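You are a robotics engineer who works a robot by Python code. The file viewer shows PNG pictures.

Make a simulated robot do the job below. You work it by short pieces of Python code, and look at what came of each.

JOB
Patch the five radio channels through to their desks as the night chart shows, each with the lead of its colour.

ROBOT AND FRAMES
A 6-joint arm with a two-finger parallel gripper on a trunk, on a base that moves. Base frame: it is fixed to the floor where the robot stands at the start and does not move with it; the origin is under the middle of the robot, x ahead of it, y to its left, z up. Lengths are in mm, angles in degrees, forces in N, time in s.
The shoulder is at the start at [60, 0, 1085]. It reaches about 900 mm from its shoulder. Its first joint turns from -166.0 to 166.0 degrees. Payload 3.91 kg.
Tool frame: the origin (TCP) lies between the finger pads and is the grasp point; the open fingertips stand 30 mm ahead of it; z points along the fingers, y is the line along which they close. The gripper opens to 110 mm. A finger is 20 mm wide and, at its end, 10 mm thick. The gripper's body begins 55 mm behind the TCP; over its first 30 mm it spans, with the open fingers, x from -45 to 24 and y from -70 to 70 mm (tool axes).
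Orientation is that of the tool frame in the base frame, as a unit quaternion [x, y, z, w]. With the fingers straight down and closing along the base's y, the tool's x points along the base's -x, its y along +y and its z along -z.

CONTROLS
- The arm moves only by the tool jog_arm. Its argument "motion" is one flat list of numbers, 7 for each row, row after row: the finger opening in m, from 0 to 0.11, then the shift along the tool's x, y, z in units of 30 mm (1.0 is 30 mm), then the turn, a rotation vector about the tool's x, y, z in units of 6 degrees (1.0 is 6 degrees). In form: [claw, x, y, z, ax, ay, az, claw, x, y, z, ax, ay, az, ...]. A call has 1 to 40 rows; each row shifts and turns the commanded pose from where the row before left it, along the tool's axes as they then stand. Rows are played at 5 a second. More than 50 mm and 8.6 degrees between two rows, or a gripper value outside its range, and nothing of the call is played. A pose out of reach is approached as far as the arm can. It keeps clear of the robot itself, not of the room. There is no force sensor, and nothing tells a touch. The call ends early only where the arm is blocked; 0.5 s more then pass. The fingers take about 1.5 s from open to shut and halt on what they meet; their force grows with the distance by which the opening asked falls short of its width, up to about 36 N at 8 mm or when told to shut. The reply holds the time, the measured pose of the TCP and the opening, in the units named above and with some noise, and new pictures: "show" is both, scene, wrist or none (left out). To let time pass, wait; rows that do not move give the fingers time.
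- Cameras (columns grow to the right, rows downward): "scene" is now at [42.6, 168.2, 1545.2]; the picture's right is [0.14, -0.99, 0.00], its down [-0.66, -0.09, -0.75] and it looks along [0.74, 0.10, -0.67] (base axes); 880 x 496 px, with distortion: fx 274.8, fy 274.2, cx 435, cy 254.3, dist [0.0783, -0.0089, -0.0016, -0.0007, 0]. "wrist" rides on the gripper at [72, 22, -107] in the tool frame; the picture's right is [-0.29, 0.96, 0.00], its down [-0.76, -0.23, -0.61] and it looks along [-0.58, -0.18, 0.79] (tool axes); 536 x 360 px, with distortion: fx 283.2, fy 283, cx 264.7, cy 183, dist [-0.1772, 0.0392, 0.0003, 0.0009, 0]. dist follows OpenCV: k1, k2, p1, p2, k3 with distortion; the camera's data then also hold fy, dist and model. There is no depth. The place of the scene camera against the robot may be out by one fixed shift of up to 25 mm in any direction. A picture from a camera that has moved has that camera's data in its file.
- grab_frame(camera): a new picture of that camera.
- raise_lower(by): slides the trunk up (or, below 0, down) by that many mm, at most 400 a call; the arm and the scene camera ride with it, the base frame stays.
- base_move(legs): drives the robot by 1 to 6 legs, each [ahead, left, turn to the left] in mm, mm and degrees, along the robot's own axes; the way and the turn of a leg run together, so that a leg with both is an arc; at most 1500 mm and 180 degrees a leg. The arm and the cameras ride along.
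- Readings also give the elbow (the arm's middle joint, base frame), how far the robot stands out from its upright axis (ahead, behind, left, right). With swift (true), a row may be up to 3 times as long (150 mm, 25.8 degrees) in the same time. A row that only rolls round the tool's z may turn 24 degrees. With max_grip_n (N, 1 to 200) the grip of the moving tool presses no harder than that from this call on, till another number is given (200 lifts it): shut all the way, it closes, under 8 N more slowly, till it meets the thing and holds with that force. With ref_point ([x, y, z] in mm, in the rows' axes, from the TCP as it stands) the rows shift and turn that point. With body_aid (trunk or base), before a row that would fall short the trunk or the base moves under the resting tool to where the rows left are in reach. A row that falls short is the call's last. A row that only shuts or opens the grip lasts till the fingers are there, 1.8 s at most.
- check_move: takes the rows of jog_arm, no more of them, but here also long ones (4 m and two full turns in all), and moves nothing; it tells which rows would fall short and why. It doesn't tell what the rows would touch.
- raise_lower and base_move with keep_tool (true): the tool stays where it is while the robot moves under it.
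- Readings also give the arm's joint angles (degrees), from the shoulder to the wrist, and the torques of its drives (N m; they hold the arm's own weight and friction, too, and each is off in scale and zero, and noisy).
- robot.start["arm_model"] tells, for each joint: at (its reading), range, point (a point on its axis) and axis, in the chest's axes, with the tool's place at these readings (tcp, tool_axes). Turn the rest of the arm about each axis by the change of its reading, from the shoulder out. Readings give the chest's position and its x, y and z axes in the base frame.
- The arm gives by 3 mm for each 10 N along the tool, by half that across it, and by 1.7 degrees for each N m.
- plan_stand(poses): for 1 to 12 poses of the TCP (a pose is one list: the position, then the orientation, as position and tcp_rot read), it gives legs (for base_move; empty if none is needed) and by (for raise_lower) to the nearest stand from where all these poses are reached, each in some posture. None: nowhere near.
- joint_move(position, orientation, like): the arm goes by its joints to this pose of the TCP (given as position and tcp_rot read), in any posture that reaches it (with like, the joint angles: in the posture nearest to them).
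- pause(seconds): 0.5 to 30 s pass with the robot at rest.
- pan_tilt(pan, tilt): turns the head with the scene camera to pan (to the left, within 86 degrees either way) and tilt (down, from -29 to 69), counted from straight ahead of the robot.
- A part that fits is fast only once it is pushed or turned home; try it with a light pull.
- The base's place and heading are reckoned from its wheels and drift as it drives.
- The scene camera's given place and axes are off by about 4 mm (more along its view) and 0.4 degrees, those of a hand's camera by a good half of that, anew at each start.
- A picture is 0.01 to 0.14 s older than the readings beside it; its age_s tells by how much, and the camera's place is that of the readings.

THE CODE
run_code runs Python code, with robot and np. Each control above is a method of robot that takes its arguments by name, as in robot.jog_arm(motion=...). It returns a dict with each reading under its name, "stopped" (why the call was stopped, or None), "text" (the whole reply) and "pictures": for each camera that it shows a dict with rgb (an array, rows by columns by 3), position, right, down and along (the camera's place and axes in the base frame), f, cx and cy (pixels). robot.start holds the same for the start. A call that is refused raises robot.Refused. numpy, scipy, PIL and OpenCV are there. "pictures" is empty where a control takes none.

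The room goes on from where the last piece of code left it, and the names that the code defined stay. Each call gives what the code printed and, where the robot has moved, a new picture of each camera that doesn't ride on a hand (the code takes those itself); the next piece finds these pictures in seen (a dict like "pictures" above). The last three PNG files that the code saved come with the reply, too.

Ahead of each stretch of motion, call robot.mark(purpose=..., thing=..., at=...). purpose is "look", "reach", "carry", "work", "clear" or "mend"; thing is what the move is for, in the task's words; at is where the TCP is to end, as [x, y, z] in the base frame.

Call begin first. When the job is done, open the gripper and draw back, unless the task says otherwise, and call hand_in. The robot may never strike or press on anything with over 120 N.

Request:
begin()

```text
The code runs in /workdir/runs/start0.
t: 0.0
position: [359.5, 103.6, 1191.0]
tcp_rot: [0.0, 1.0, 0.0, -0.001]
finger_gap: 109.9
joint angles: [-18.8, 2.0, 0.0, 91.9, 0.0, 86.0, 18.8]
joint torques: [-0.11, -6.53, -0.6, -8.12, 0.06, -0.01, -0.01]
elbow: [43.5, -1.6, 1451.3]
trunk travel left (down, up): [-525.0, 65.0]
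robot x, y, heading: [-4.4, -0.1, -0.0]
stands out: [408.0, 296.0, 296.0, 296.0]
chest position: [0.2, 0.9, 1085.3]
chest axes: [[1.0, 0.0, -0.0002], [0.0, 1.0, -0.0006], [0.0002, 0.0006, 1.0]]
head pan, tilt: [8.1, 41.8]
at 0 s; pictures: scene
```

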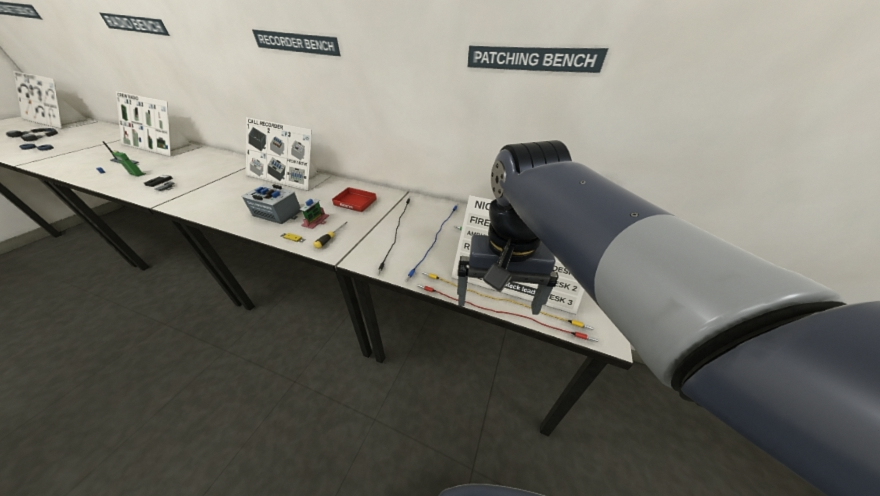

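```python
import numpy as np, cv2
from PIL import Image
s=robot.start
for k,v in s.items():
    if k!='pictures': print(k, v)
for k,p in s['pictures'].items():
    print(k,{a:b for a,b in p.items() if a!='rgb'})
w=robot.grab_frame(camera='wrist')
p=w['pictures']['wrist']
print({a:b for a,b in p.items() if a!='rgb'})
Image.fromarray(p['rgb']).resize((1072,720),Image.LANCZOS).save('w.png')
im=s['pictures']['scene']['rgb']
Image.fromarray(im[150:400,340:680]).resize((1360,1000),Image.LANCZOS).save('s.png')
```

```text
stopped None
text t: 0.0
position: [359.5, 103.6, 1191.0]
tcp_rot: [0.0, 1.0, 0.0, -0.001]
finger_gap: 109.9
joint angles: [-18.8, 2.0, 0.0, 91.9, 0.0, 86.0, 18.8]
joint torques: [-0.11, -6.53, -0.6, -8.12, 0.06, -0.01, -0.01]
elbow: [43.5, -1.6, 1451.3]
trunk travel left (down, up): [-525.0, 65.0]
robot x, y, heading: [-4.4, -0.1, -0.0]
stands out: [408.0, 296.0, 296.0, 296.0]
chest position: [0.2, 0.9, 1085.3]
chest axes: [[1.0, 0.0, -0.0002], [0.0, 1.0, -0.0006], [0.0002, 0.0006, 1.0]]
head pan, tilt: [8.1, 41.8]
t 0.0
position [359.5, 103.6, 1191.0]
tcp_rot [0.0, 1.0, 0.0, -0.001]
finger_gap 109.9
joint angles [-18.8, 2.0, 0.0, 91.9, 0.0, 86.0, 18.8]
joint torques [-0.11, -6.53, -0.6, -8.12, 0.06, -0.01, -0.01]
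elbow [43.5, -1.6, 1451.3]
trunk travel left (down, up) [-525.0, 65.0]
robot x, y, heading [-4.4, -0.1, -0.0]
stands out [408.0, 296.0, 296.0, 296.0]
chest position [0.2, 0.9, 1085.3]
chest axes [[1.0, 0.0, -0.0002], [0.0, 1.0, -0.0006], [0.0002, 0.0006, 1.0]]
head pan, tilt [8.1, 41.8]
arm_model {'at': [-18.81, 2.05, 0.0, 91.92, -0.01, 86.02, 18.81], 'range': [[-164.0, 164.0], [-84.0, 118.0], [0.0, 0.0], [2.0, 152.0], [-164.0, 164.0], [-115.0, 115.0], [-172.0, 172.0]], 'point': [[59.9, -0.6, -165.5], [59.8, -0.7, 0.2], [63.5, 0.5, 109.3], [43.7, -6.3, 365.0], [143.3, 27.6, 327.7], [359.0, 101.1, 311.9], [359.1, 101.2, 241.9]], 'axis': [[0.0002, 0.0006, -1.0], [-0.3225, 0.9466, 0.0005], [0.0, 0.0, 0.0], [-0.3225, 0.9466, 0.0005], [0.9443, 0.3218, -0.0689], [-0.3225, 0.9466, 0.0004], [0.0003, 0.0005, -1.0]], 'slides': [False, False, False, False, False, False, False], 'tcp': [359.1, 101.2, 106.9], 'tool_axes': [[-1.0, -0.0001, -0.0003], [-0.0001, 1.0, 0.0005], [0.0003, 0.0005, -1.0]]}
scene {'position': array([  42.6,  168.2, 1545.2]), 'right': array([ 1.402e-01, -9.901e-01,  6.000e-04]), 'down': array([-0.6602, -0.0939, -0.7452]), 'along': array([ 0.7379,  0.1041, -0.6669]), 'f': 274.8, 'cx': 435.0, 'cy': 254.3, 'fy': 274.2, 'dist': array([ 0.0783, -0.0089, -0.0016, -0.0007,  0.    ]), 'model': 'radial', 'age_s': 0.041}
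wrist {'position': array([ 288.1,  123.7, 1299.2]), 'right': array([2.90e-01, 9.57e-01, 7.00e-04]), 'down': array([ 0.761 , -0.231 ,  0.6063]), 'along': array([ 0.5804, -0.1754, -0.7952]), 'f': 283.2, 'cx': 264.7, 'cy': 183.0, 'fy': 283.0, 'dist': array([-0.1772,  0.0392,  0.0003,  0.0009,  0.    ]), 'model': 'radial', 'age_s': 0.016}
{'position': array([ 288.1,  123.7, 1299.2]), 'right': array([2.90e-01, 9.57e-01, 7.00e-04]), 'down': array([ 0.761 , -0.231 ,  0.6063]), 'along': array([ 0.5804, -0.1754, -0.7952]), 'f': 283.2, 'cx': 264.7, 'cy': 183.0, 'fy': 283.0, 'dist': array([-0.1772,  0.0392,  0.0003,  0.0009,  0.    ]), 'model': 'radial', 'age_s': 0.016}
at 0 s; pictures: w.png, s.png
```

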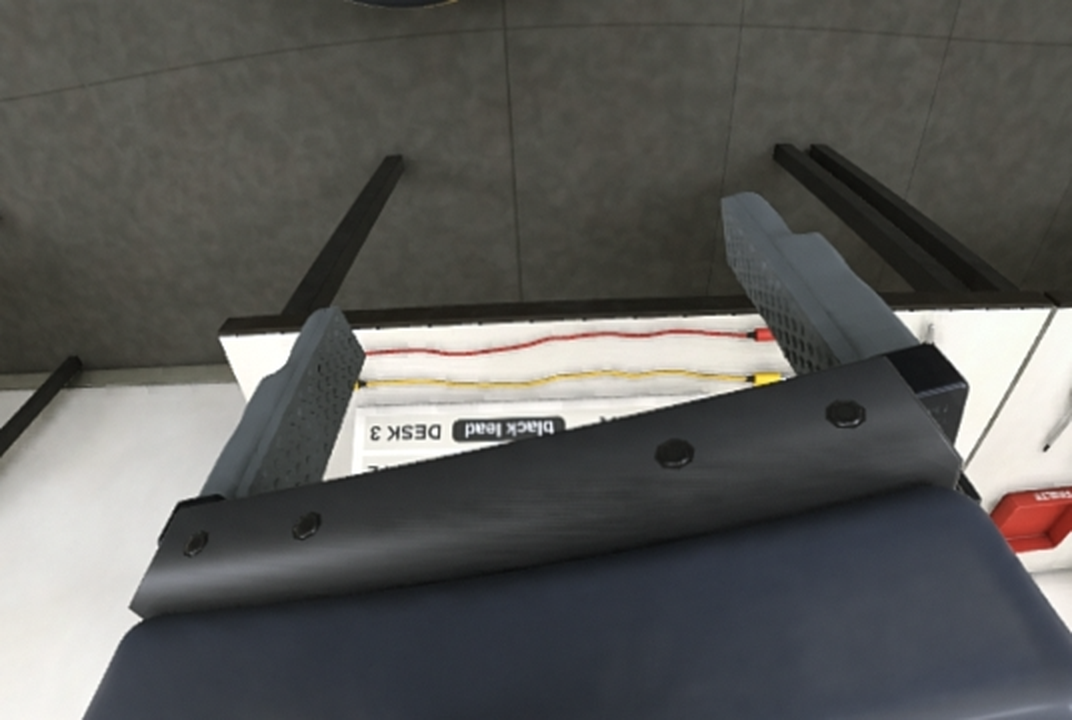

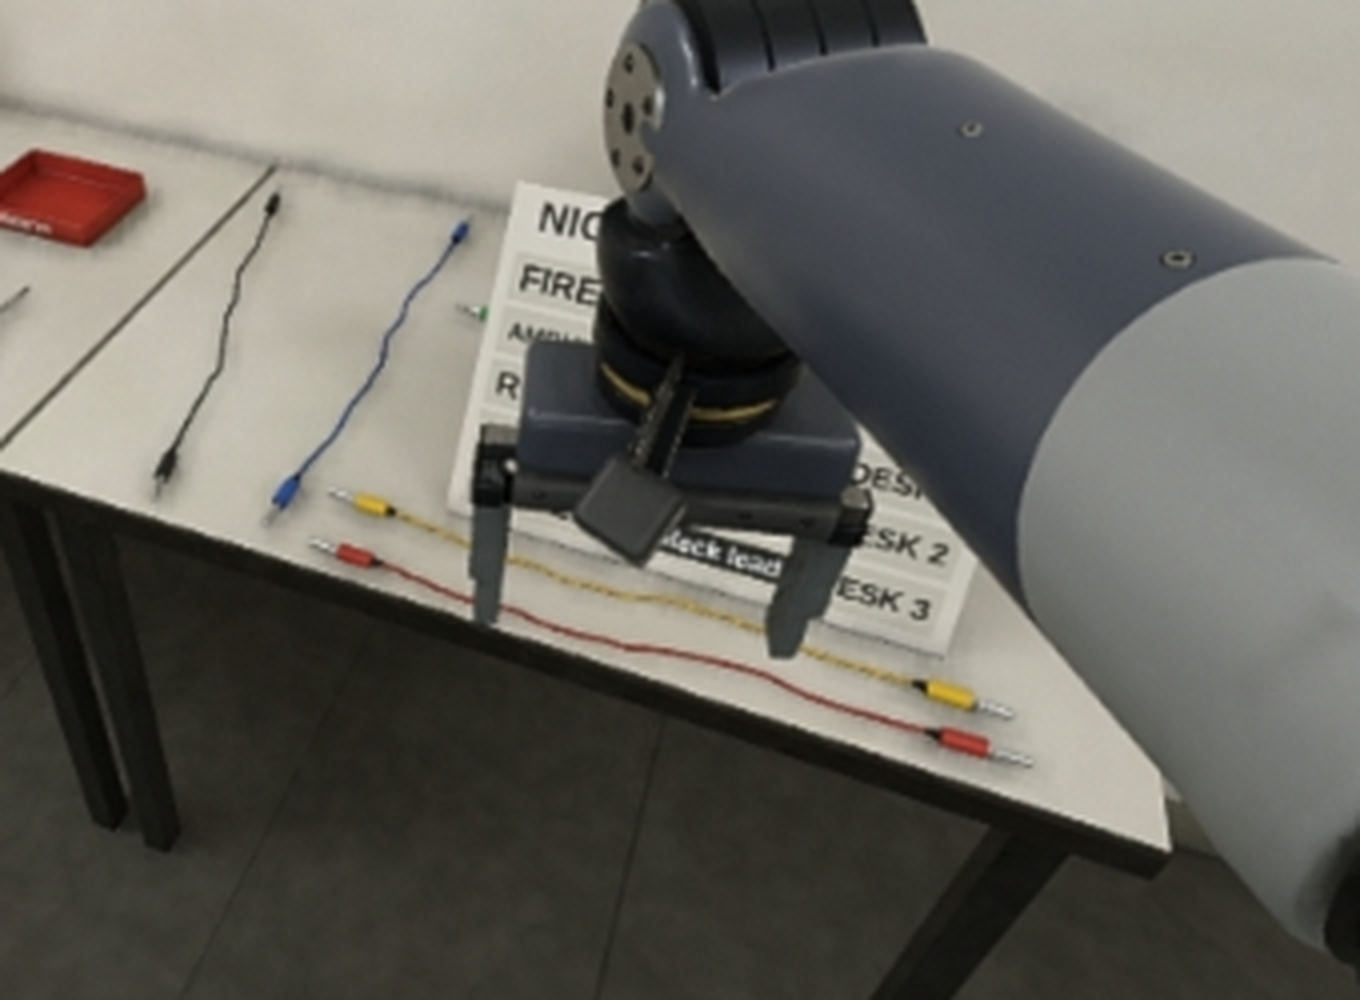

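```python
from scipy.spatial.transform import Rotation as Rot
def K(p): return np.array([[p['f'],0,p['cx']],[0,p.get('fy',p['f']),p['cy']],[0,0,1.]])
def RC(p): return np.array([p['right'],p['down'],p['along']],float)
def ray(p,u,v):
    x=cv2.undistortPointsIter(np.array([[[u,v]]],float),K(p),np.array(p['dist'],float),None,None,(3,100,1e-9))[0,0]
    d=RC(p).T@np.array([x[0],x[1],1.]); return np.array(p['position'],float),d/np.linalg.norm(d)
def onz(p,u,v,z):
    o,d=ray(p,u,v); return o+d*(z-o[2])/d[2]
def proj(p,X):
    X=np.atleast_2d(np.array(X,float)); c=(X-p['position'])@RC(p).T
    return cv2.projectPoints(c,np.zeros(3),np.zeros(3),K(p),np.array(p['dist'],float))[0][:,0]
def tri(obs):
    A=np.zeros((3,3));b=np.zeros(3)
    for p,u,v in obs:
        o,d=ray(p,u,v);M=np.eye(3)-np.outer(d,d);A+=M;b+=M@o
    X=np.linalg.solve(A,b)
    return X,[np.round(proj(p,X)[0]-[u,v],1) for p,u,v in obs]
def crop(p,box,sc,name,grid=0):
    x0,y0,x1,y1=box
    im=Image.fromarray(p['rgb'][y0:y1,x0:x1]).resize(((x1-x0)*sc,(y1-y0)*sc),Image.BICUBIC)
    if grid:
        from PIL import ImageDraw
        d=ImageDraw.Draw(im)
        for x in range((x0//grid+1)*grid,x1,grid):
            X=(x-x0+.5)*sc; d.line([X,0,X,8],fill=(255,0,255)); d.text((X+2,8),str(x),fill=(255,0,255))
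        for y in range((y0//grid+1)*grid,y1,grid):
            Y=(y-y0+.5)*sc; d.line([0,Y,8,Y],fill=(255,0,255)); d.text((10,Y-4),str(y),fill=(255,0,255))
    im.save(name)
S0=s['pictures']['scene'];W0=p
robot.mark(purpose='look',thing='patch panel and night chart',at=[359.5,103.6,1191])
r=robot.pan_tilt(pan=-45,tilt=40)
print(r['text'])
S1=r['pictures']['scene']
```

```text
t: 1.6
position: [359.8, 103.3, 1190.7]
tcp_rot: [0.0, 1.0, -0.001, -0.001]
finger_gap: 109.9
joint angles: [-18.8, 2.1, 0.0, 91.9, 0.0, 86.0, 18.8]
joint torques: [0.07, -6.56, -0.6, -8.03, 0.03, 0.0, -0.01]
elbow: [43.5, -1.6, 1451.3]
trunk travel left (down, up): [-525.0, 65.0]
robot x, y, heading: [-4.4, -0.1, -0.0]
stands out: [409.0, 296.0, 296.0, 296.0]
chest position: [0.2, 0.8, 1085.3]
chest axes: [[1.0, 0.0, -0.0001], [0.0, 1.0, -0.0006], [0.0001, 0.0006, 1.0]]
head pan, tilt: [-44.9, 39.9]
at 2 s; pictures: scene
```

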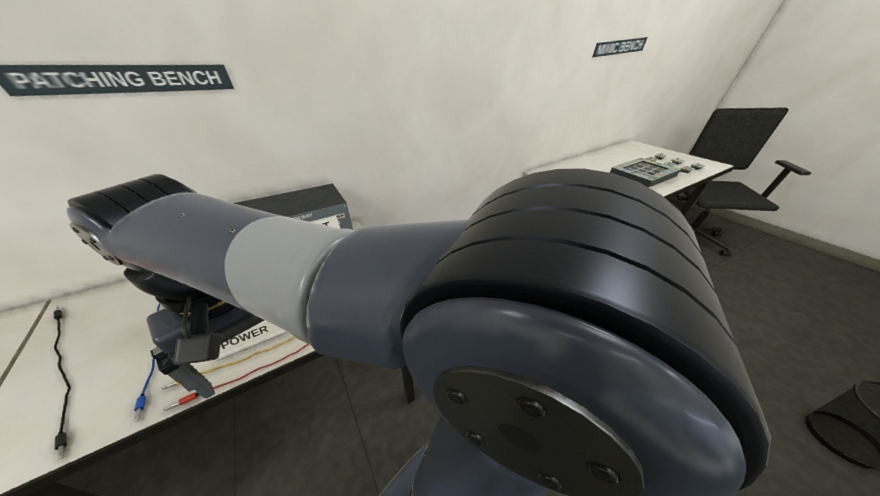

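```python
crop(S1,(0,150,400,470),3,'a.png',20)
print({a:b for a,b in S1.items() if a!='rgb'})
for z in (720,750,800,900):
  print(z)
  for n,(u,v) in dict(frontL=(337,267),frontR=(632,362),backL=(409,191),blackfar=(408,201),blacknear=(381,267),redL=(428,288),redR=(581,335),chartBL=(452,277),chartBR=(576,313)).items():
    print('  ',n,onz(S0,u,v,z).round())
print(tri([(S0,408,201),(S1,58,314)]),tri([(S0,381,267),(S1,61,440)]),tri([(S0,428.5,288.5),(S1,187,399)]))
print(onz(S0,545,435,0),onz(S0,380,361,0))
```

```text
{'position': array([  14.7,   79.4, 1548.7]), 'right': array([-7.062e-01, -7.081e-01,  5.000e-04]), 'down': array([-0.4546,  0.4528, -0.767 ]), 'along': array([ 0.5429, -0.5419, -0.6416]), 'f': 274.8, 'cx': 435.0, 'cy': 254.3, 'fy': 274.2, 'dist': array([ 0.0783, -0.0089, -0.0016, -0.0007,  0.    ]), 'model': 'radial', 'age_s': 0.031}
720
   frontL [817. 697. 720.]
   frontR [ 552. -365.  720.]
   backL [1500.  532.  720.]
   blackfar [1387.  514.  720.]
   blacknear [842. 514. 720.]
   redL [753. 296. 720.]
   redR [ 624. -241.  720.]
   chartBL [826. 208. 720.]
   chartBR [ 714. -246.  720.]
750
   frontL [789. 677. 750.]
   frontR [ 533. -346.  750.]
   backL [1447.  519.  750.]
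   blackfar [1338.  501.  750.]
   blacknear [813. 501. 750.]
   redL [728. 292. 750.]
   redR [ 603. -226.  750.]
   chartBL [798. 207. 750.]
   chartBR [ 689. -231.  750.]
800
   frontL [742. 645. 800.]
   frontR [ 503. -313.  800.]
   backL [1359.  497.  800.]
   blackfar [1257.  480.  800.]
   blacknear [765. 480. 800.]
   redL [684. 284. 800.]
   redR [ 568. -201.  800.]
   chartBL [750. 204. 800.]
   chartBR [ 649. -206.  800.]
900
   frontL [648. 581. 900.]
   frontR [ 441. -249.  900.]
   backL [1182.  453.  900.]
   blackfar [1094.  439.  900.]
   blacknear [668. 438. 900.]
   redL [598. 268. 900.]
   redR [ 497. -151.  900.]
   chartBL [655. 199. 900.]
   chartBR [ 567. -156.  900.]
(array([1241.20481149,  475.64285307,  812.39654404]), [array([ 0.1, -0.4]), array([0.3, 0.7])]) (array([748.30152022, 471.0234127 , 821.59414703]), [array([ 0.4, -0.8]), array([0.1, 1.6])]) (array([656.46383917, 277.0628843 , 830.58939505]), [array([ 0. , -0.1]), array([0. , 0.1])])
[ 547.06246967 -289.47217707    0.        ] [7.82482669e+02 5.95164418e+02 2.27373675e-13]
at 2 s; pictures: a.png
```

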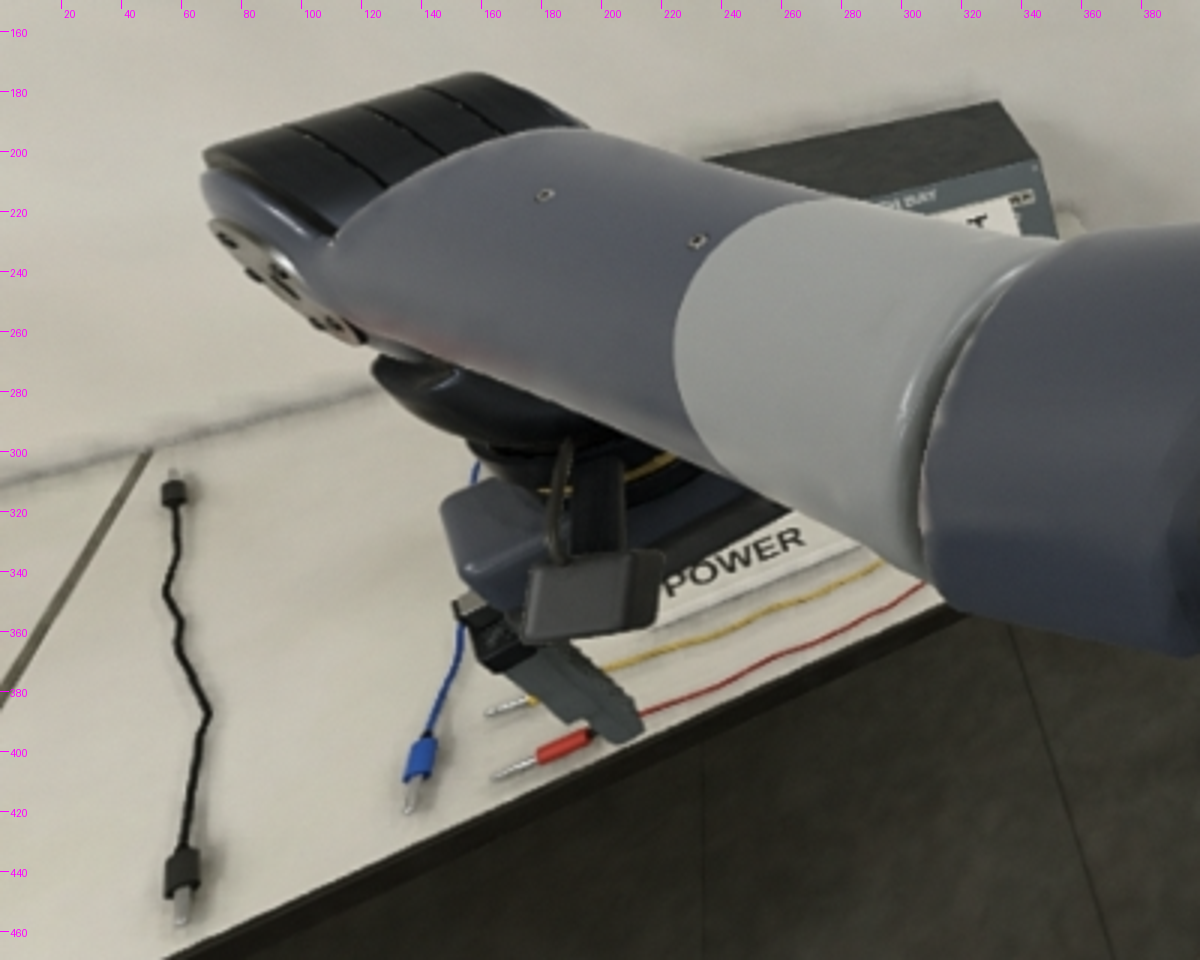

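```python
from scipy.spatial.transform import Slerp
ST={'r':r}
def upd(r):
    ST['r']=r; return r
def meas(r=None):
    r=r or ST['r']; return np.array(r['position'],float),Rot.from_quat(r['tcp_rot'])
def rows_for(p0,R0,g0,wps,step=40,ang=7.5):
    rows=[];p=np.array(p0,float);R=R0;g=g0
    for w in wps:
        p1=np.array(w[0],float);R1=w[1];g1=w[2]
        st=w[3] if len(w)>3 else step
        n=max(1,int(np.ceil(max(np.linalg.norm(p1-p)/st,np.degrees((R.inv()*R1).magnitude())/ang))))
        rv=(R.inv()*R1).as_rotvec();pa=p.copy();Ra=R;ga=g
        for i in range(1,n+1):
            pn=pa+(p1-pa)*i/n;Rn=Ra*Rot.from_rotvec(rv*i/n)
            rows.append([(ga+(g1-ga)*i/n)/1000,*(R.inv().apply(pn-p)/30),*(np.degrees((R.inv()*Rn).as_rotvec())/6)])
            p,R=pn,Rn
        g=g1
    return rows
def flat(rows): return [float(x) for r_ in rows for x in r_]
def brief(r):
    print('t',r['t'],'pos',r['position'],'q',r['tcp_rot'],'gap',r['finger_gap'],'stopped',r['stopped'],'\n J',r['joint angles'],'T',r['joint torques'],'base',r['robot x, y, heading'],'chest',r['chest position'])
Rdown=Rot.from_quat([0,1,0,0])
def Rz(a): return Rot.from_euler('z',a,degrees=True)
p0,R0=meas()
rows=rows_for(p0,R0,110,[([330,-60,1191],Rz(-10)*Rdown,80),([280,-230,1191],Rz(-20)*Rdown,50)])
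print(robot.check_move(motion=flat(rows))['text'])
robot.mark(purpose='look',thing='night chart and patch bay',at=[280,-230,1191])
r=upd(robot.jog_arm(motion=flat(rows)));brief(r)
r=upd(robot.pan_tilt(pan=-12,tilt=42));S2=r['pictures']['scene']
crop(S2,(280,140,660,400),4,'a.png',20)
```

```text
every row is in reach
t 4.1 pos [279.7, -231.2, 1190.8] q [0.174, 0.985, 0.004, 0.001] gap 49.9 stopped None 
 J [46.9, 2.5, 0.0, 91.6, 0.5, 86.2, -27.0] T [-0.56, -6.38, -0.6, -7.76, -0.01, -0.06, 0.04] base [-4.4, -0.1, -0.0] chest [-0.2, 0.4, 1084.3]
at 5 s; pictures: scene, a.png
```

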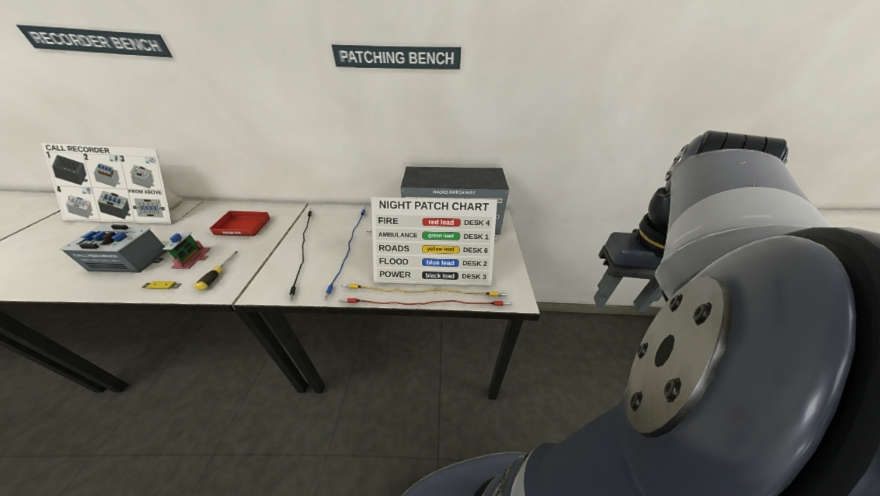

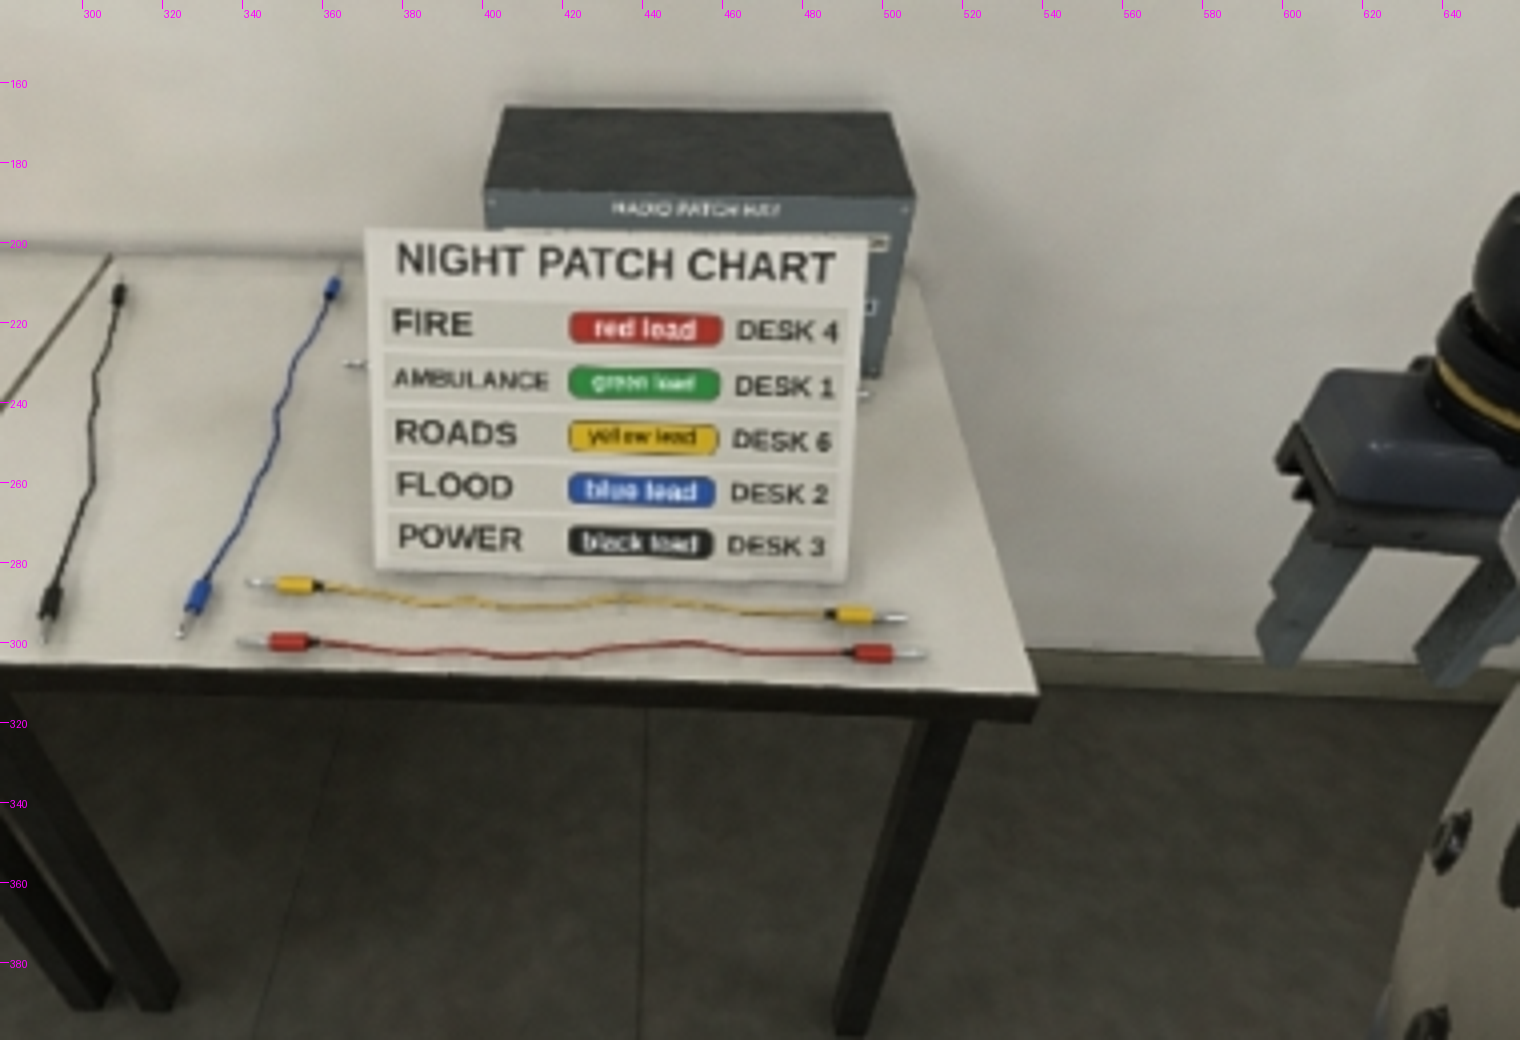

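```python
def grabs(cam,n=6):
    ps=[robot.grab_frame(camera=cam)['pictures'][cam] for i in range(n)]
    p=dict(ps[-1]); p['rgb']=np.clip(np.mean([q['rgb'].astype(float) for q in ps],0)+.5,0,255).astype(np.uint8)
    for k in ('position','right','down','along'): p[k]=np.mean([q[k] for q in ps],0)
    return p
S2=grabs('scene')
print({a:b for a,b in S2.items() if a!='rgb'})
crop(S2,(360,160,530,315),8,'a.png',10)
a=np.radians(-14);EX=np.array([np.cos(a),np.sin(a),0]);EY=np.array([-np.sin(a),np.cos(a),0])
def T(X): return np.array([X@EX,X@EY,X[2]]).round()
for z in (810,):
  for n,(u,v) in dict(frontL=(233,305),frontR=(539,313),backL=(307,203),blackfar=(309,213),blacknear=(292,290),bluefar=(362,211),bluenear=(328.5,288.5),redL=(351,299.5),redR=(497.5,302.5),yL=(353,285),yR=(493,292.5),chartBL=(373,281),chartBR=(490.5,284.5),greenL=(366,230),greenR=(497,237.5),bayBR=(499,233)).items():
    print('  ',n,onz(S2,u,v,z).round(),T(onz(S2,u,v,z)))
for n,o in dict(chartTL=[(S0,469.3,195.5),(S2,370.5,196)],chartTR=[(S1,335,213.5),(S2,496,198.5)],bayTR=[(S1,346,202),(S2,508,187.5)],bayTRb=[(S1,332,183),(S2,501.5,167)],blackn=[(S0,381,267),(S1,60,440),(S2,292,290)]).items():
    X,e=tri(o);print(n,X.round(),T(X),e)
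```

```text
{'position': array([  41. ,  131.4, 1545.1]), 'right': array([-2.086e-01, -9.780e-01,  1.000e-04]), 'down': array([-0.6536,  0.1393, -0.7439]), 'along': array([ 0.7275, -0.1553, -0.6683]), 'f': 274.8, 'cx': 435.0, 'cy': 254.3, 'fy': 274.2, 'dist': array([ 0.0783, -0.0089, -0.0016, -0.0007,  0.    ]), 'model': 'radial', 'age_s': 0.025}
   frontL [737. 646. 810.] [558. 805. 810.]
   frontR [ 496. -306.  810.] [ 555. -177.  810.]
   backL [1343.  499.  810.] [1182.  809.  810.]
   blackfar [1249.  479.  810.] [1096.  767.  810.]
   blacknear [763. 479. 810.] [625. 649. 810.]
   bluefar [1219.  239.  810.] [1125.  527.  810.]
   bluenear [744. 360. 810.] [635. 529. 810.]
   redL [677. 284. 810.] [589. 439. 810.]
   redR [ 562. -193.  810.] [592. -51. 810.]
   yL [742. 278. 810.] [653. 449. 810.]
   yR [ 606. -194.  810.] [635. -42. 810.]
   chartBL [747. 209. 810.] [674. 383. 810.]
   chartBR [ 643. -199.  810.] [672. -37. 810.]
   greenL [1062.  225.  810.] [976. 475. 810.]
   greenR [ 891. -321.  810.] [942. -96. 810.]
   bayBR [ 919. -341.  810.] [ 974. -109.  810.]
chartTL [ 835.  169. 1098.] [ 769.  366. 1098.] [array([ 0.1, -0.6]), array([0. , 0.6])]
chartTR [ 816. -249. 1054.] [ 852.  -44. 1054.] [array([0.1, 0.8]), array([ 0.2, -0.8])]
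bayTR [ 968. -367.  996.] [1028. -122.  996.] [array([-0.2, -0.6]), array([-0. ,  0.6])]
bayTRb [1117. -396. 1015.] [1179. -114. 1015.] [array([-0.1, -0.2]), array([-0. ,  0.2])]
blackn [740. 467. 832.] [605. 632. 832.] [array([ 0.3, -1.1]), array([-0.3,  1.6]), array([0.3, 0.4])]
at 5 s; pictures: a.png
```

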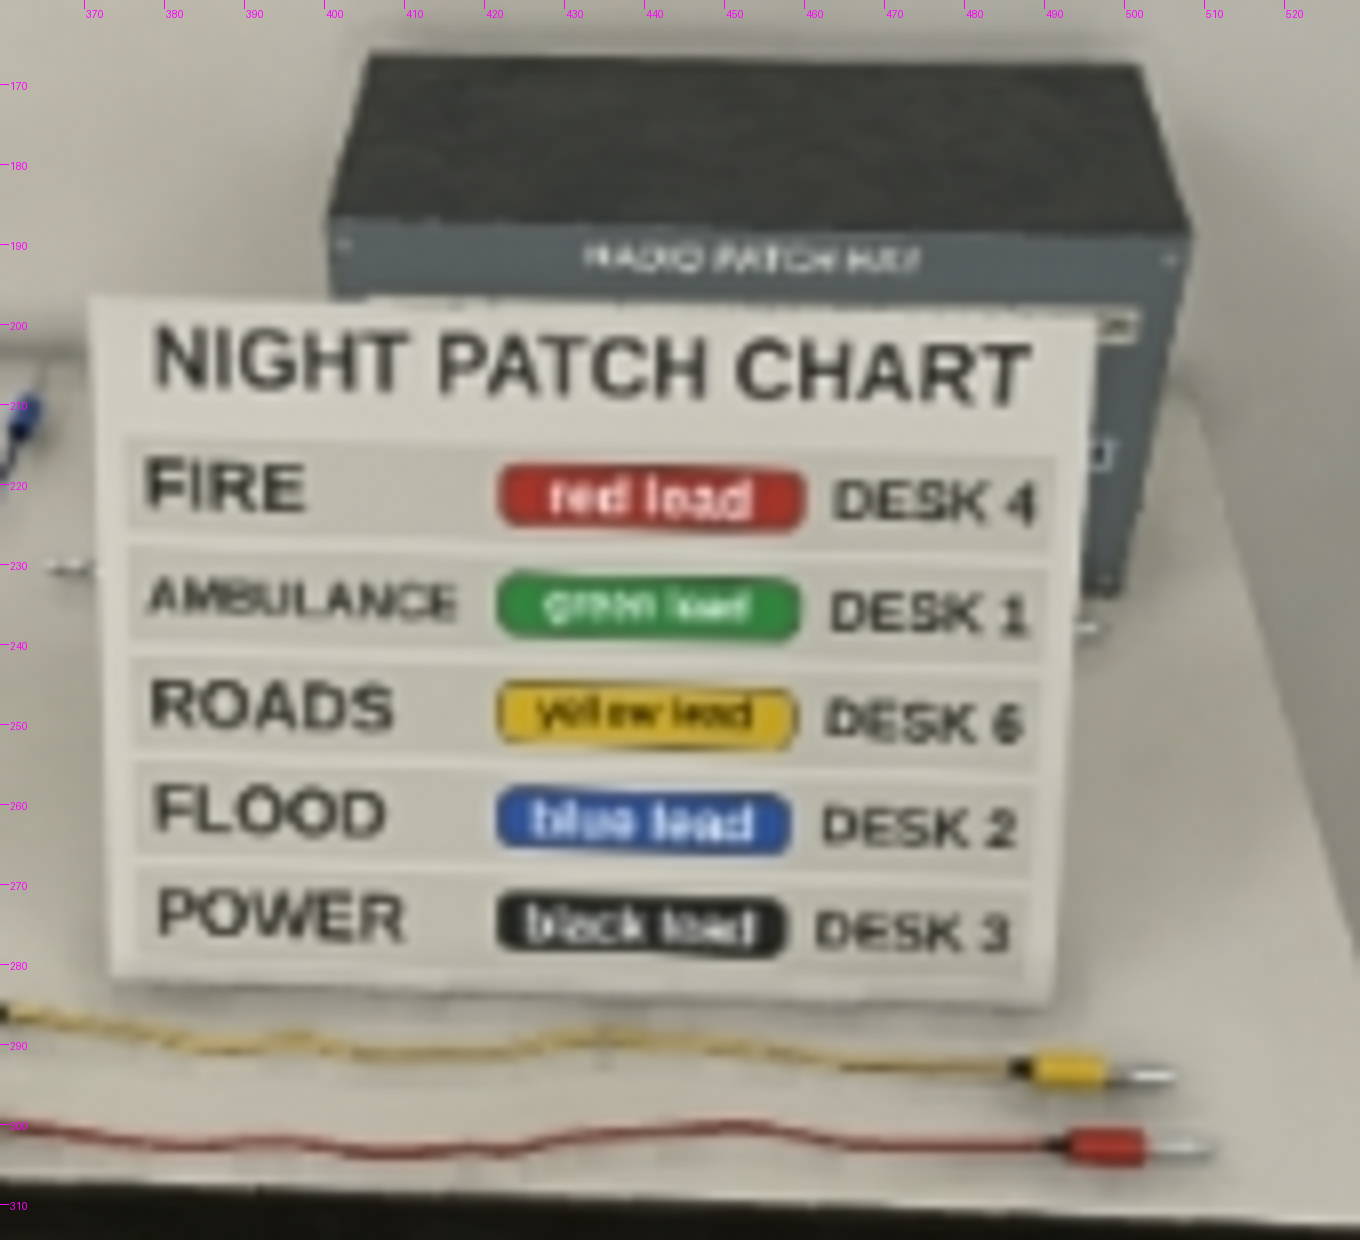

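```python
def leg_to(x,y,h):
    bx,by,bh=ST['r']['robot x, y, heading']
    d=Rz(-bh).apply([x-bx,y-by,0])[:2];th=np.radians(h-bh)
    if abs(th)<1e-4: return [float(d[0]),float(d[1]),0.]
    M=np.array([[np.sin(th),-(1-np.cos(th))],[1-np.cos(th),np.sin(th)]])/th
    a_,l_=np.linalg.solve(M,d);return [float(a_),float(l_),float(h-bh)]
tg=215*EX+400*EY
leg=leg_to(tg[0],tg[1],-14);print(leg)
robot.mark(purpose='look',thing='patch bay behind the chart',at=[float(tg[0]+216),float(tg[1]-292),1251])
r=upd(robot.raise_lower(by=60));brief(r)
r=upd(robot.base_move(legs=[leg]));brief(r)
r=upd(robot.pan_tilt(pan=-15,tilt=50));
S3=grabs('scene')
print({a:b for a,b in S3.items() if a!='rgb'})
crop(S3,(300,110,660,400),4,'a.png',20)
```

```text
[267.16430728703585, 372.3777077848619, -14.0]
t 6.7 pos [279.2, -229.9, 1250.7] q [0.173, 0.985, 0.003, 0.001] gap 49.9 stopped None 
 J [46.6, 2.3, 0.0, 91.7, 0.3, 86.1, -26.7] T [0.05, -7.11, -0.5, -8.31, 0.04, 0.08, -0.01] base [-4.4, -0.1, -0.0] chest [0.2, 0.5, 1143.8]
t 9.5 pos [538.0, 51.8, 1250.4] q [0.285, 0.958, 0.003, -0.001] gap 49.9 stopped None 
 J [46.6, 2.4, 0.0, 91.6, 0.2, 86.2, -26.7] T [0.35, -6.49, -0.59, -8.11, 0.14, 0.04, -0.06] base [323.1, 337.7, -13.4] chest [319.6, 341.3, 1144.2]
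{'position': array([ 379.6,  458.7, 1590.5]), 'right': array([-4.721e-01, -8.816e-01,  1.000e-04]), 'down': array([-0.6757,  0.3617, -0.6424]), 'along': array([ 0.5662, -0.3033, -0.7664]), 'f': 274.8, 'cx': 435.0, 'cy': 254.3, 'fy': 274.2, 'dist': array([ 0.0783, -0.0089, -0.0016, -0.0007,  0.    ]), 'model': 'radial', 'age_s': 0.038}
at 11 s; pictures: scene, a.png
```

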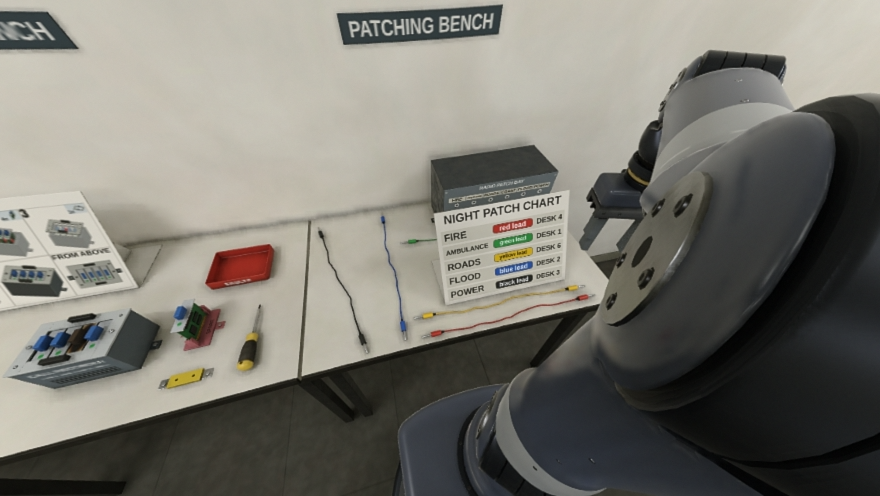

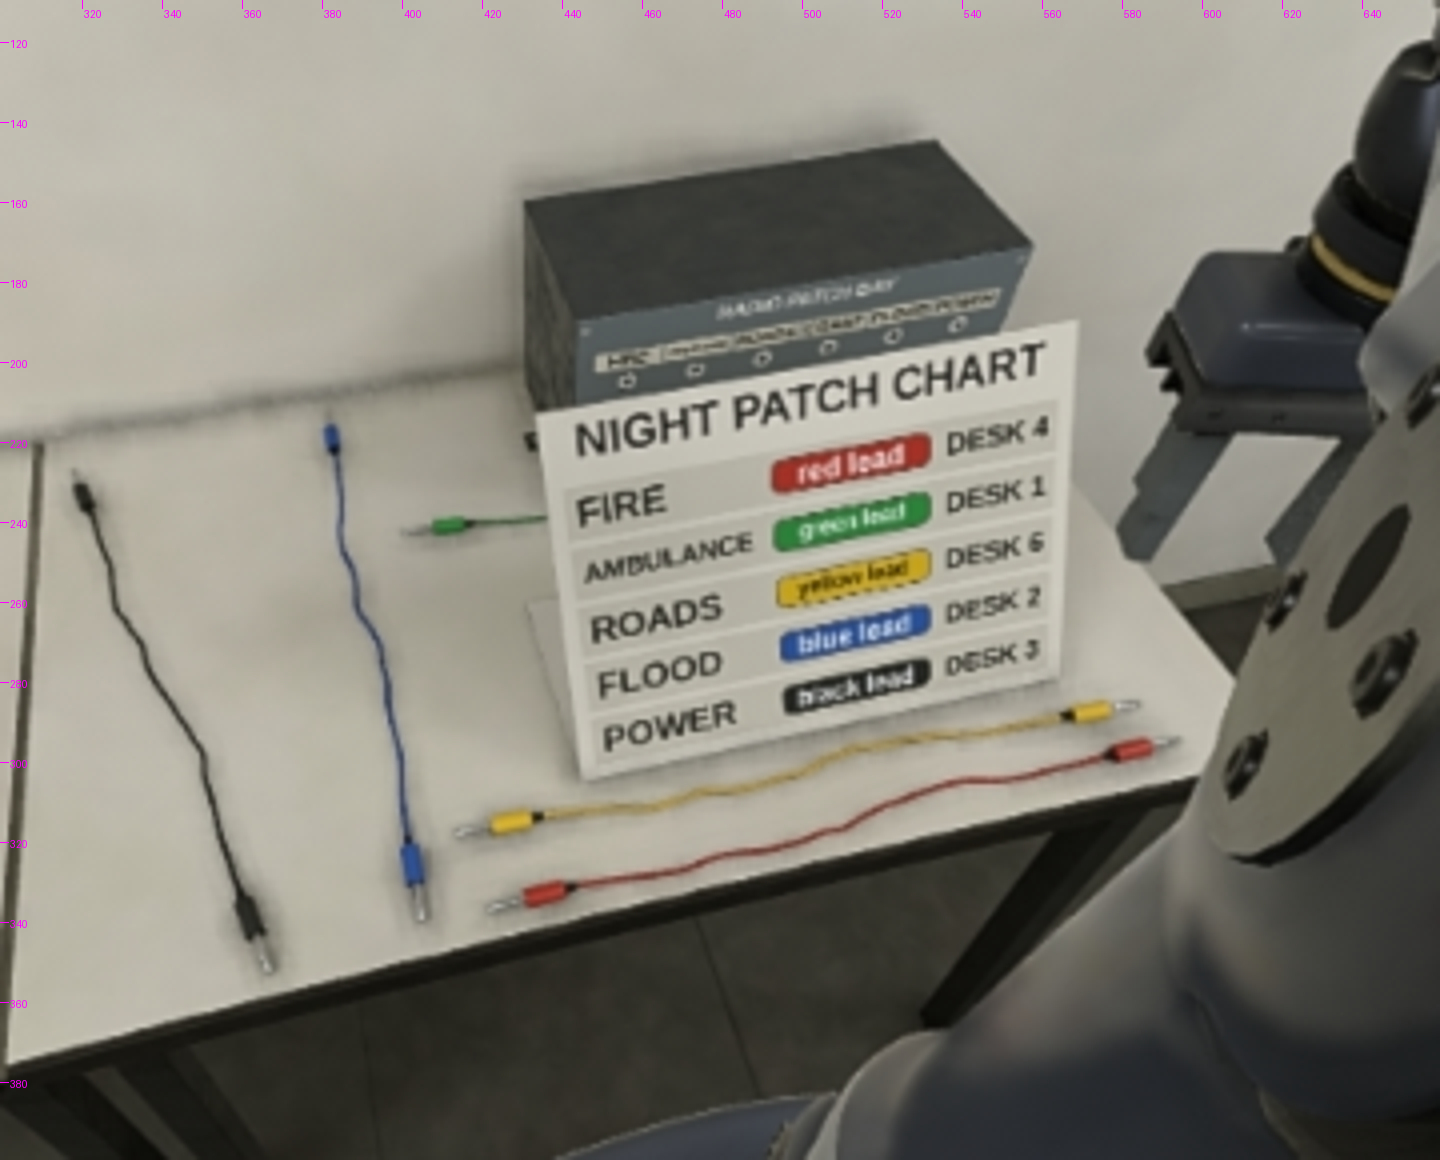

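```python
crop(S3,(420,135,580,315),8,'a.png',10)
crop(S3,(0,180,200,320),6,'b.png',10)
pts=dict(chartTL=[(S2,370.5,196),(S3,433.3,212)],chartTR=[(S2,496,198.5),(S3,569,189.3)],chartBL=[(S2,373,281),(S3,445,304)],chartBR=[(S2,490.5,284.5),(S3,564,278.7)],
bayTR=[(S2,508,188),(S3,557.5,170.3)],bayTL=[(S2,400,186),(S3,441.5,189)],bayTRb=[(S2,501.5,167),(S3,533.5,144)],bayTLb=[(S2,405.3,165.5),(S3,430,159.3)],
blackn=[(S2,292,290),(S3,361.3,338.5)],blackf=[(S2,309,213),(S3,320,233)],bluen=[(S2,328.5,288.5),(S3,402.3,325)],bluef=[(S2,362,211),(S3,382,218.5)],redL=[(S2,351,299.5),(S3,435.3,332.5)],redR=[(S2,497.5,302.5),(S3,582.3,296.3)],yL=[(S2,353,285),(S3,427,314.5)],yR=[(S2,493,292.5),(S3,572.3,287)],frontL=[(S2,233,305),(S3,300,376)],backL=[(S2,307,203),(S3,309,220)])
for n,o in pts.items():
    X,e=tri(o);print(n,X.round(),T(X),e)
for z in (800,810):
    print('foot',T(onz(S3,431,260,z)),'green',T(onz(S3,411.5,240.5,z+8)))
```

```text
chartTL [ 924.  173. 1051.] [ 855.  391. 1051.] [array([0., 0.]), array([0., 0.])]
chartTR [ 814. -248. 1052.] [ 850.  -43. 1052.] [array([-0.1,  0.2]), array([ 0.1, -0.3])]
chartBL [770. 212. 785.] [696. 392. 785.] [array([-0.1,  0.2]), array([ 0.1, -0.2])]
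chartBR [ 664. -210.  782.] [695. -43. 782.] [array([-0.2,  0.3]), array([ 0.2, -0.4])]
bayTR [ 959. -362. 1001.] [1018. -119. 1001.] [array([-0.1,  0.3]), array([ 0.2, -0.4])]
bayTL [1078.   58.  994.] [1032.  317.  994.] [array([-0.3,  0.6]), array([ 0.2, -0.8])]
bayTRb [1146. -410. 1000.] [1212. -121. 1000.] [array([-0.1,  0.2]), array([ 0.1, -0.2])]
bayTLb [1255.   11.  999.] [1215.  315.  999.] [array([-0.1,  0.4]), array([ 0.1, -0.5])]
blackn [788. 492. 784.] [646. 668. 784.] [array([-0.2,  0.2]), array([ 0.1, -0.3])]
blackf [1302.  495.  777.] [1143.  796.  777.] [array([-0.1,  0.1]), array([ 0.1, -0.2])]
bluen [767. 367. 786.] [656. 542. 786.] [array([ 0.1, -0.1]), array([-0. ,  0.1])]
bluef [1262.  243.  782.] [1166.  542.  782.] [array([-0.1,  0.2]), array([ 0.1, -0.3])]
redL [696. 288. 789.] [605. 448. 789.] [array([0., 0.]), array([ 0., -0.])]
redR [ 581. -205.  784.] [614. -58. 784.] [array([ 0.2, -0.3]), array([-0.1,  0.3])]
yL [762. 283. 789.] [671. 459. 789.] [array([-0.1,  0.2]), array([ 0.1, -0.2])]
yR [ 623. -204.  787.] [654. -47. 787.] [array([-0. ,  0.1]), array([ 0.1, -0.1])]
frontL [771. 672. 773.] [586. 839. 773.] [array([-0.1,  0.1]), array([ 0.1, -0.1])]
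backL [1403.  517.  775.] [1237.  841.  775.] [array([-0.1,  0.2]), array([ 0.1, -0.3])]
foot [877. 396. 800.] green [983. 447. 808.]
foot [869. 397. 810.] green [974. 449. 818.]
at 11 s; pictures: a.png, b.png
```

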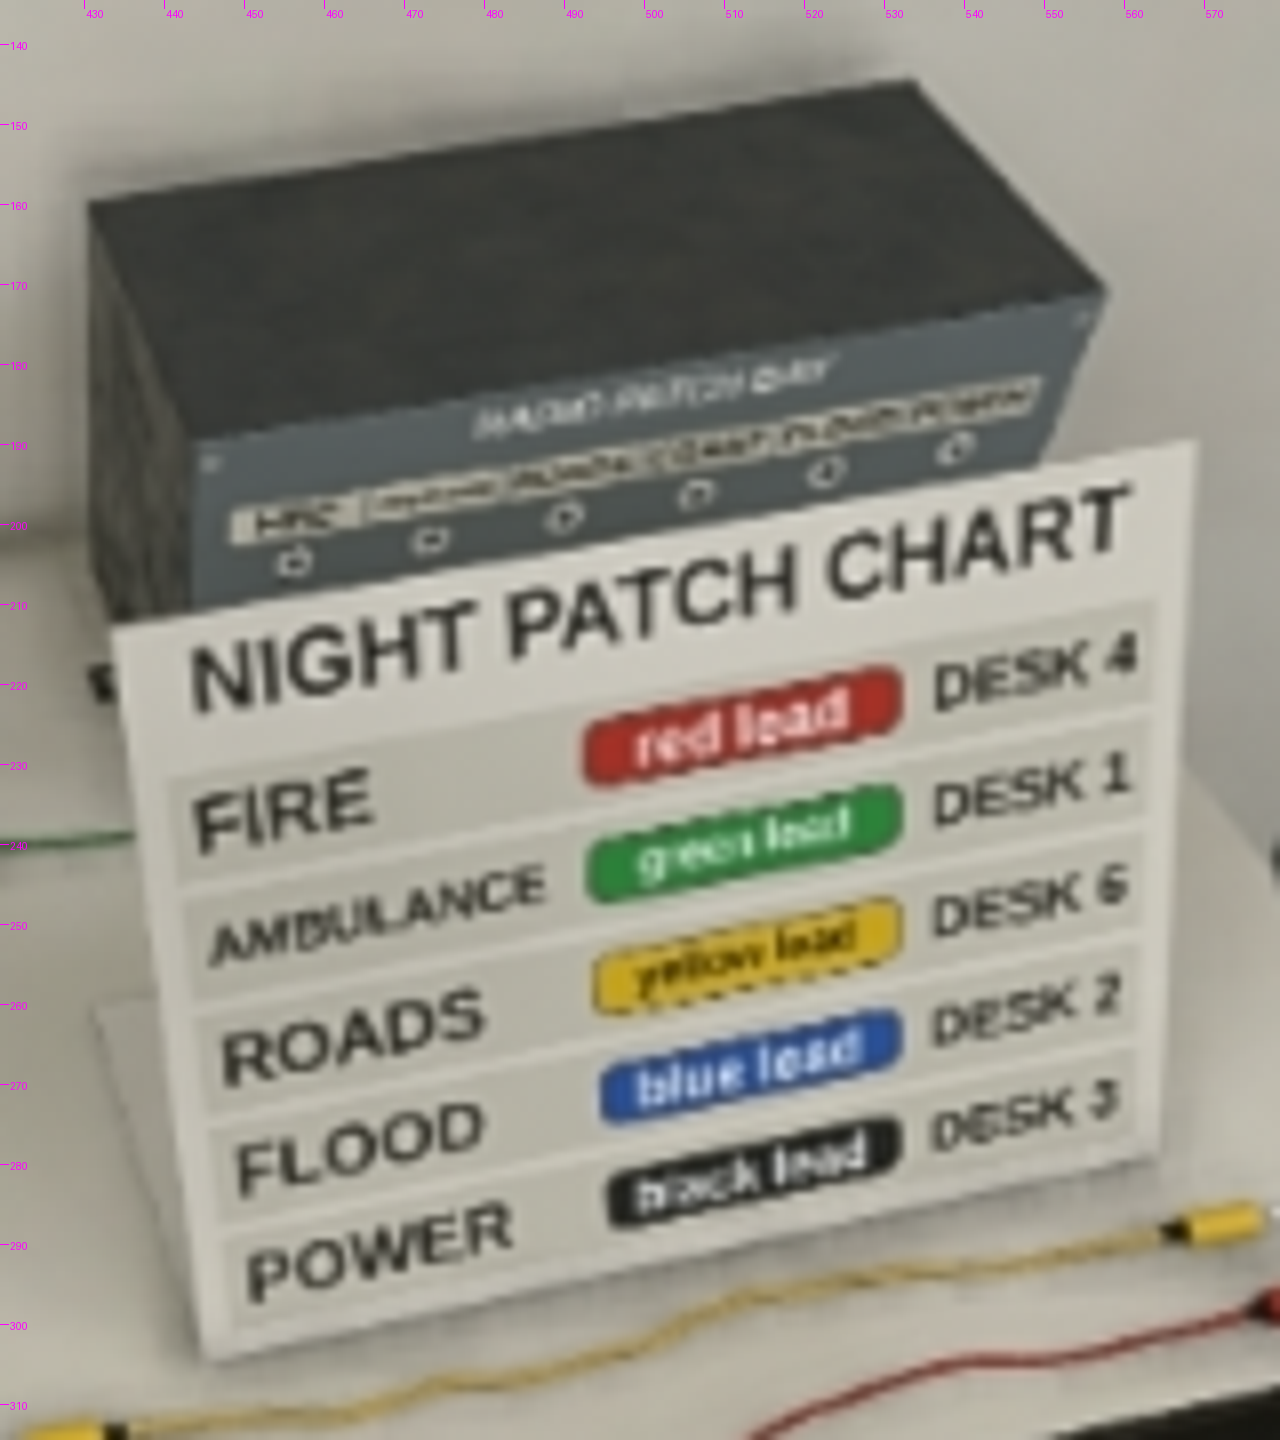

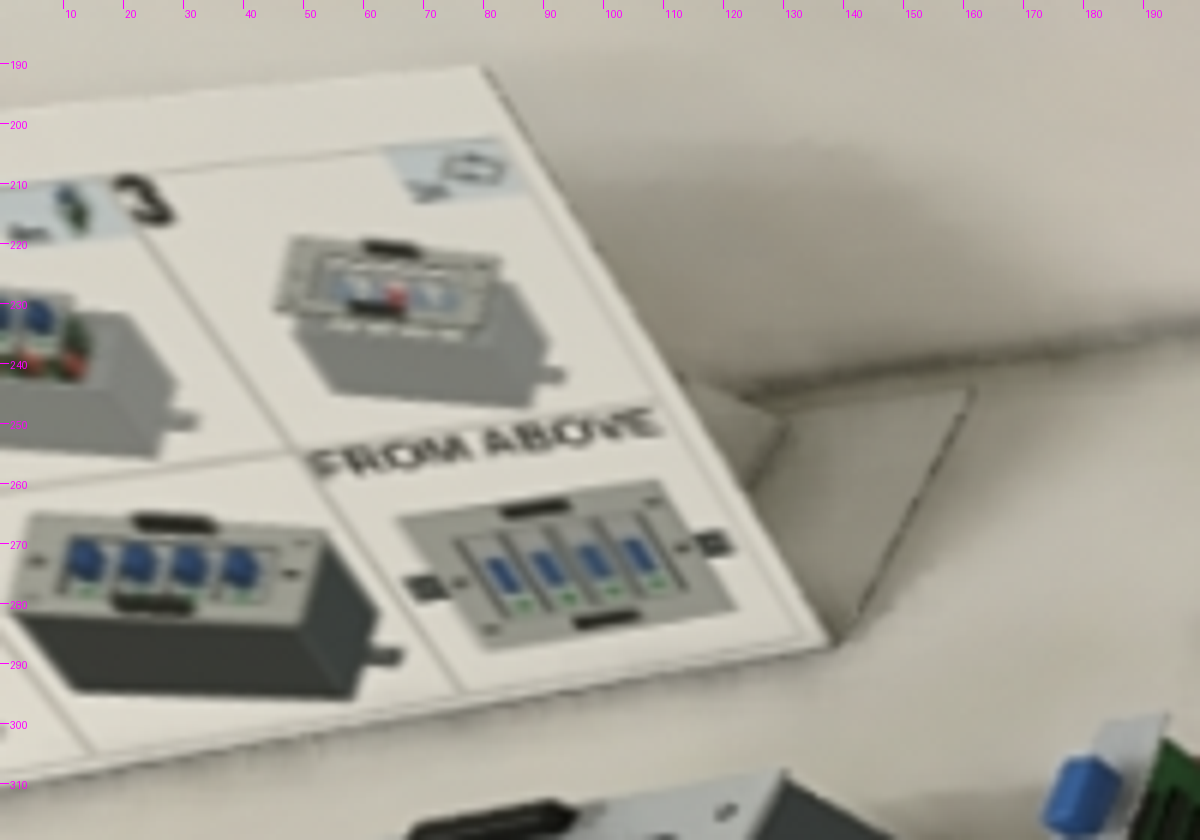

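```python
robot.mark(purpose='look',thing='room between the robot and the bench',at=ST['r']['position'])
r=upd(robot.pan_tilt(pan=0,tilt=68));
S4=grabs('scene')
print({a:b for a,b in S4.items() if a!='rgb'})
crop(S4,(0,0,880,496),2,'a.png',40)
W1=grabs('wrist')
crop(W1,(0,0,536,360),2,'b.png',40)
print(r['text'])
```

```text
{'position': array([ 362. ,  487.5, 1565.2]), 'right': array([-2.312e-01, -9.729e-01,  1.000e-04]), 'down': array([-0.9013,  0.2142, -0.3765]), 'along': array([ 0.3663, -0.0872, -0.9264]), 'f': 274.8, 'cx': 435.0, 'cy': 254.3, 'fy': 274.2, 'dist': array([ 0.0783, -0.0089, -0.0016, -0.0007,  0.    ]), 'model': 'radial', 'age_s': 0.05}
t: 11.8
position: [538.5, 52.2, 1250.4]
tcp_rot: [0.285, 0.958, 0.003, -0.001]
finger_gap: 49.9
joint angles: [46.6, 2.4, 0.0, 91.6, 0.3, 86.2, -26.7]
joint torques: [-0.04, -6.76, -0.63, -8.09, 0.02, -0.01, 0.0]
elbow: [374.1, 338.5, 1508.6]
trunk travel left (down, up): [-584.0, 6.0]
robot x, y, heading: [323.1, 337.7, -13.4]
stands out: [333.0, 296.0, 296.0, 296.0]
chest position: [320.0, 341.6, 1144.2]
chest axes: [[0.9733, -0.2293, 0.0], [0.2293, 0.9733, -0.0001], [0.0001, 0.0001, 1.0]]
head pan, tilt: [-0.1, 67.9]
at 12 s; pictures: scene, a.png, b.png
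```

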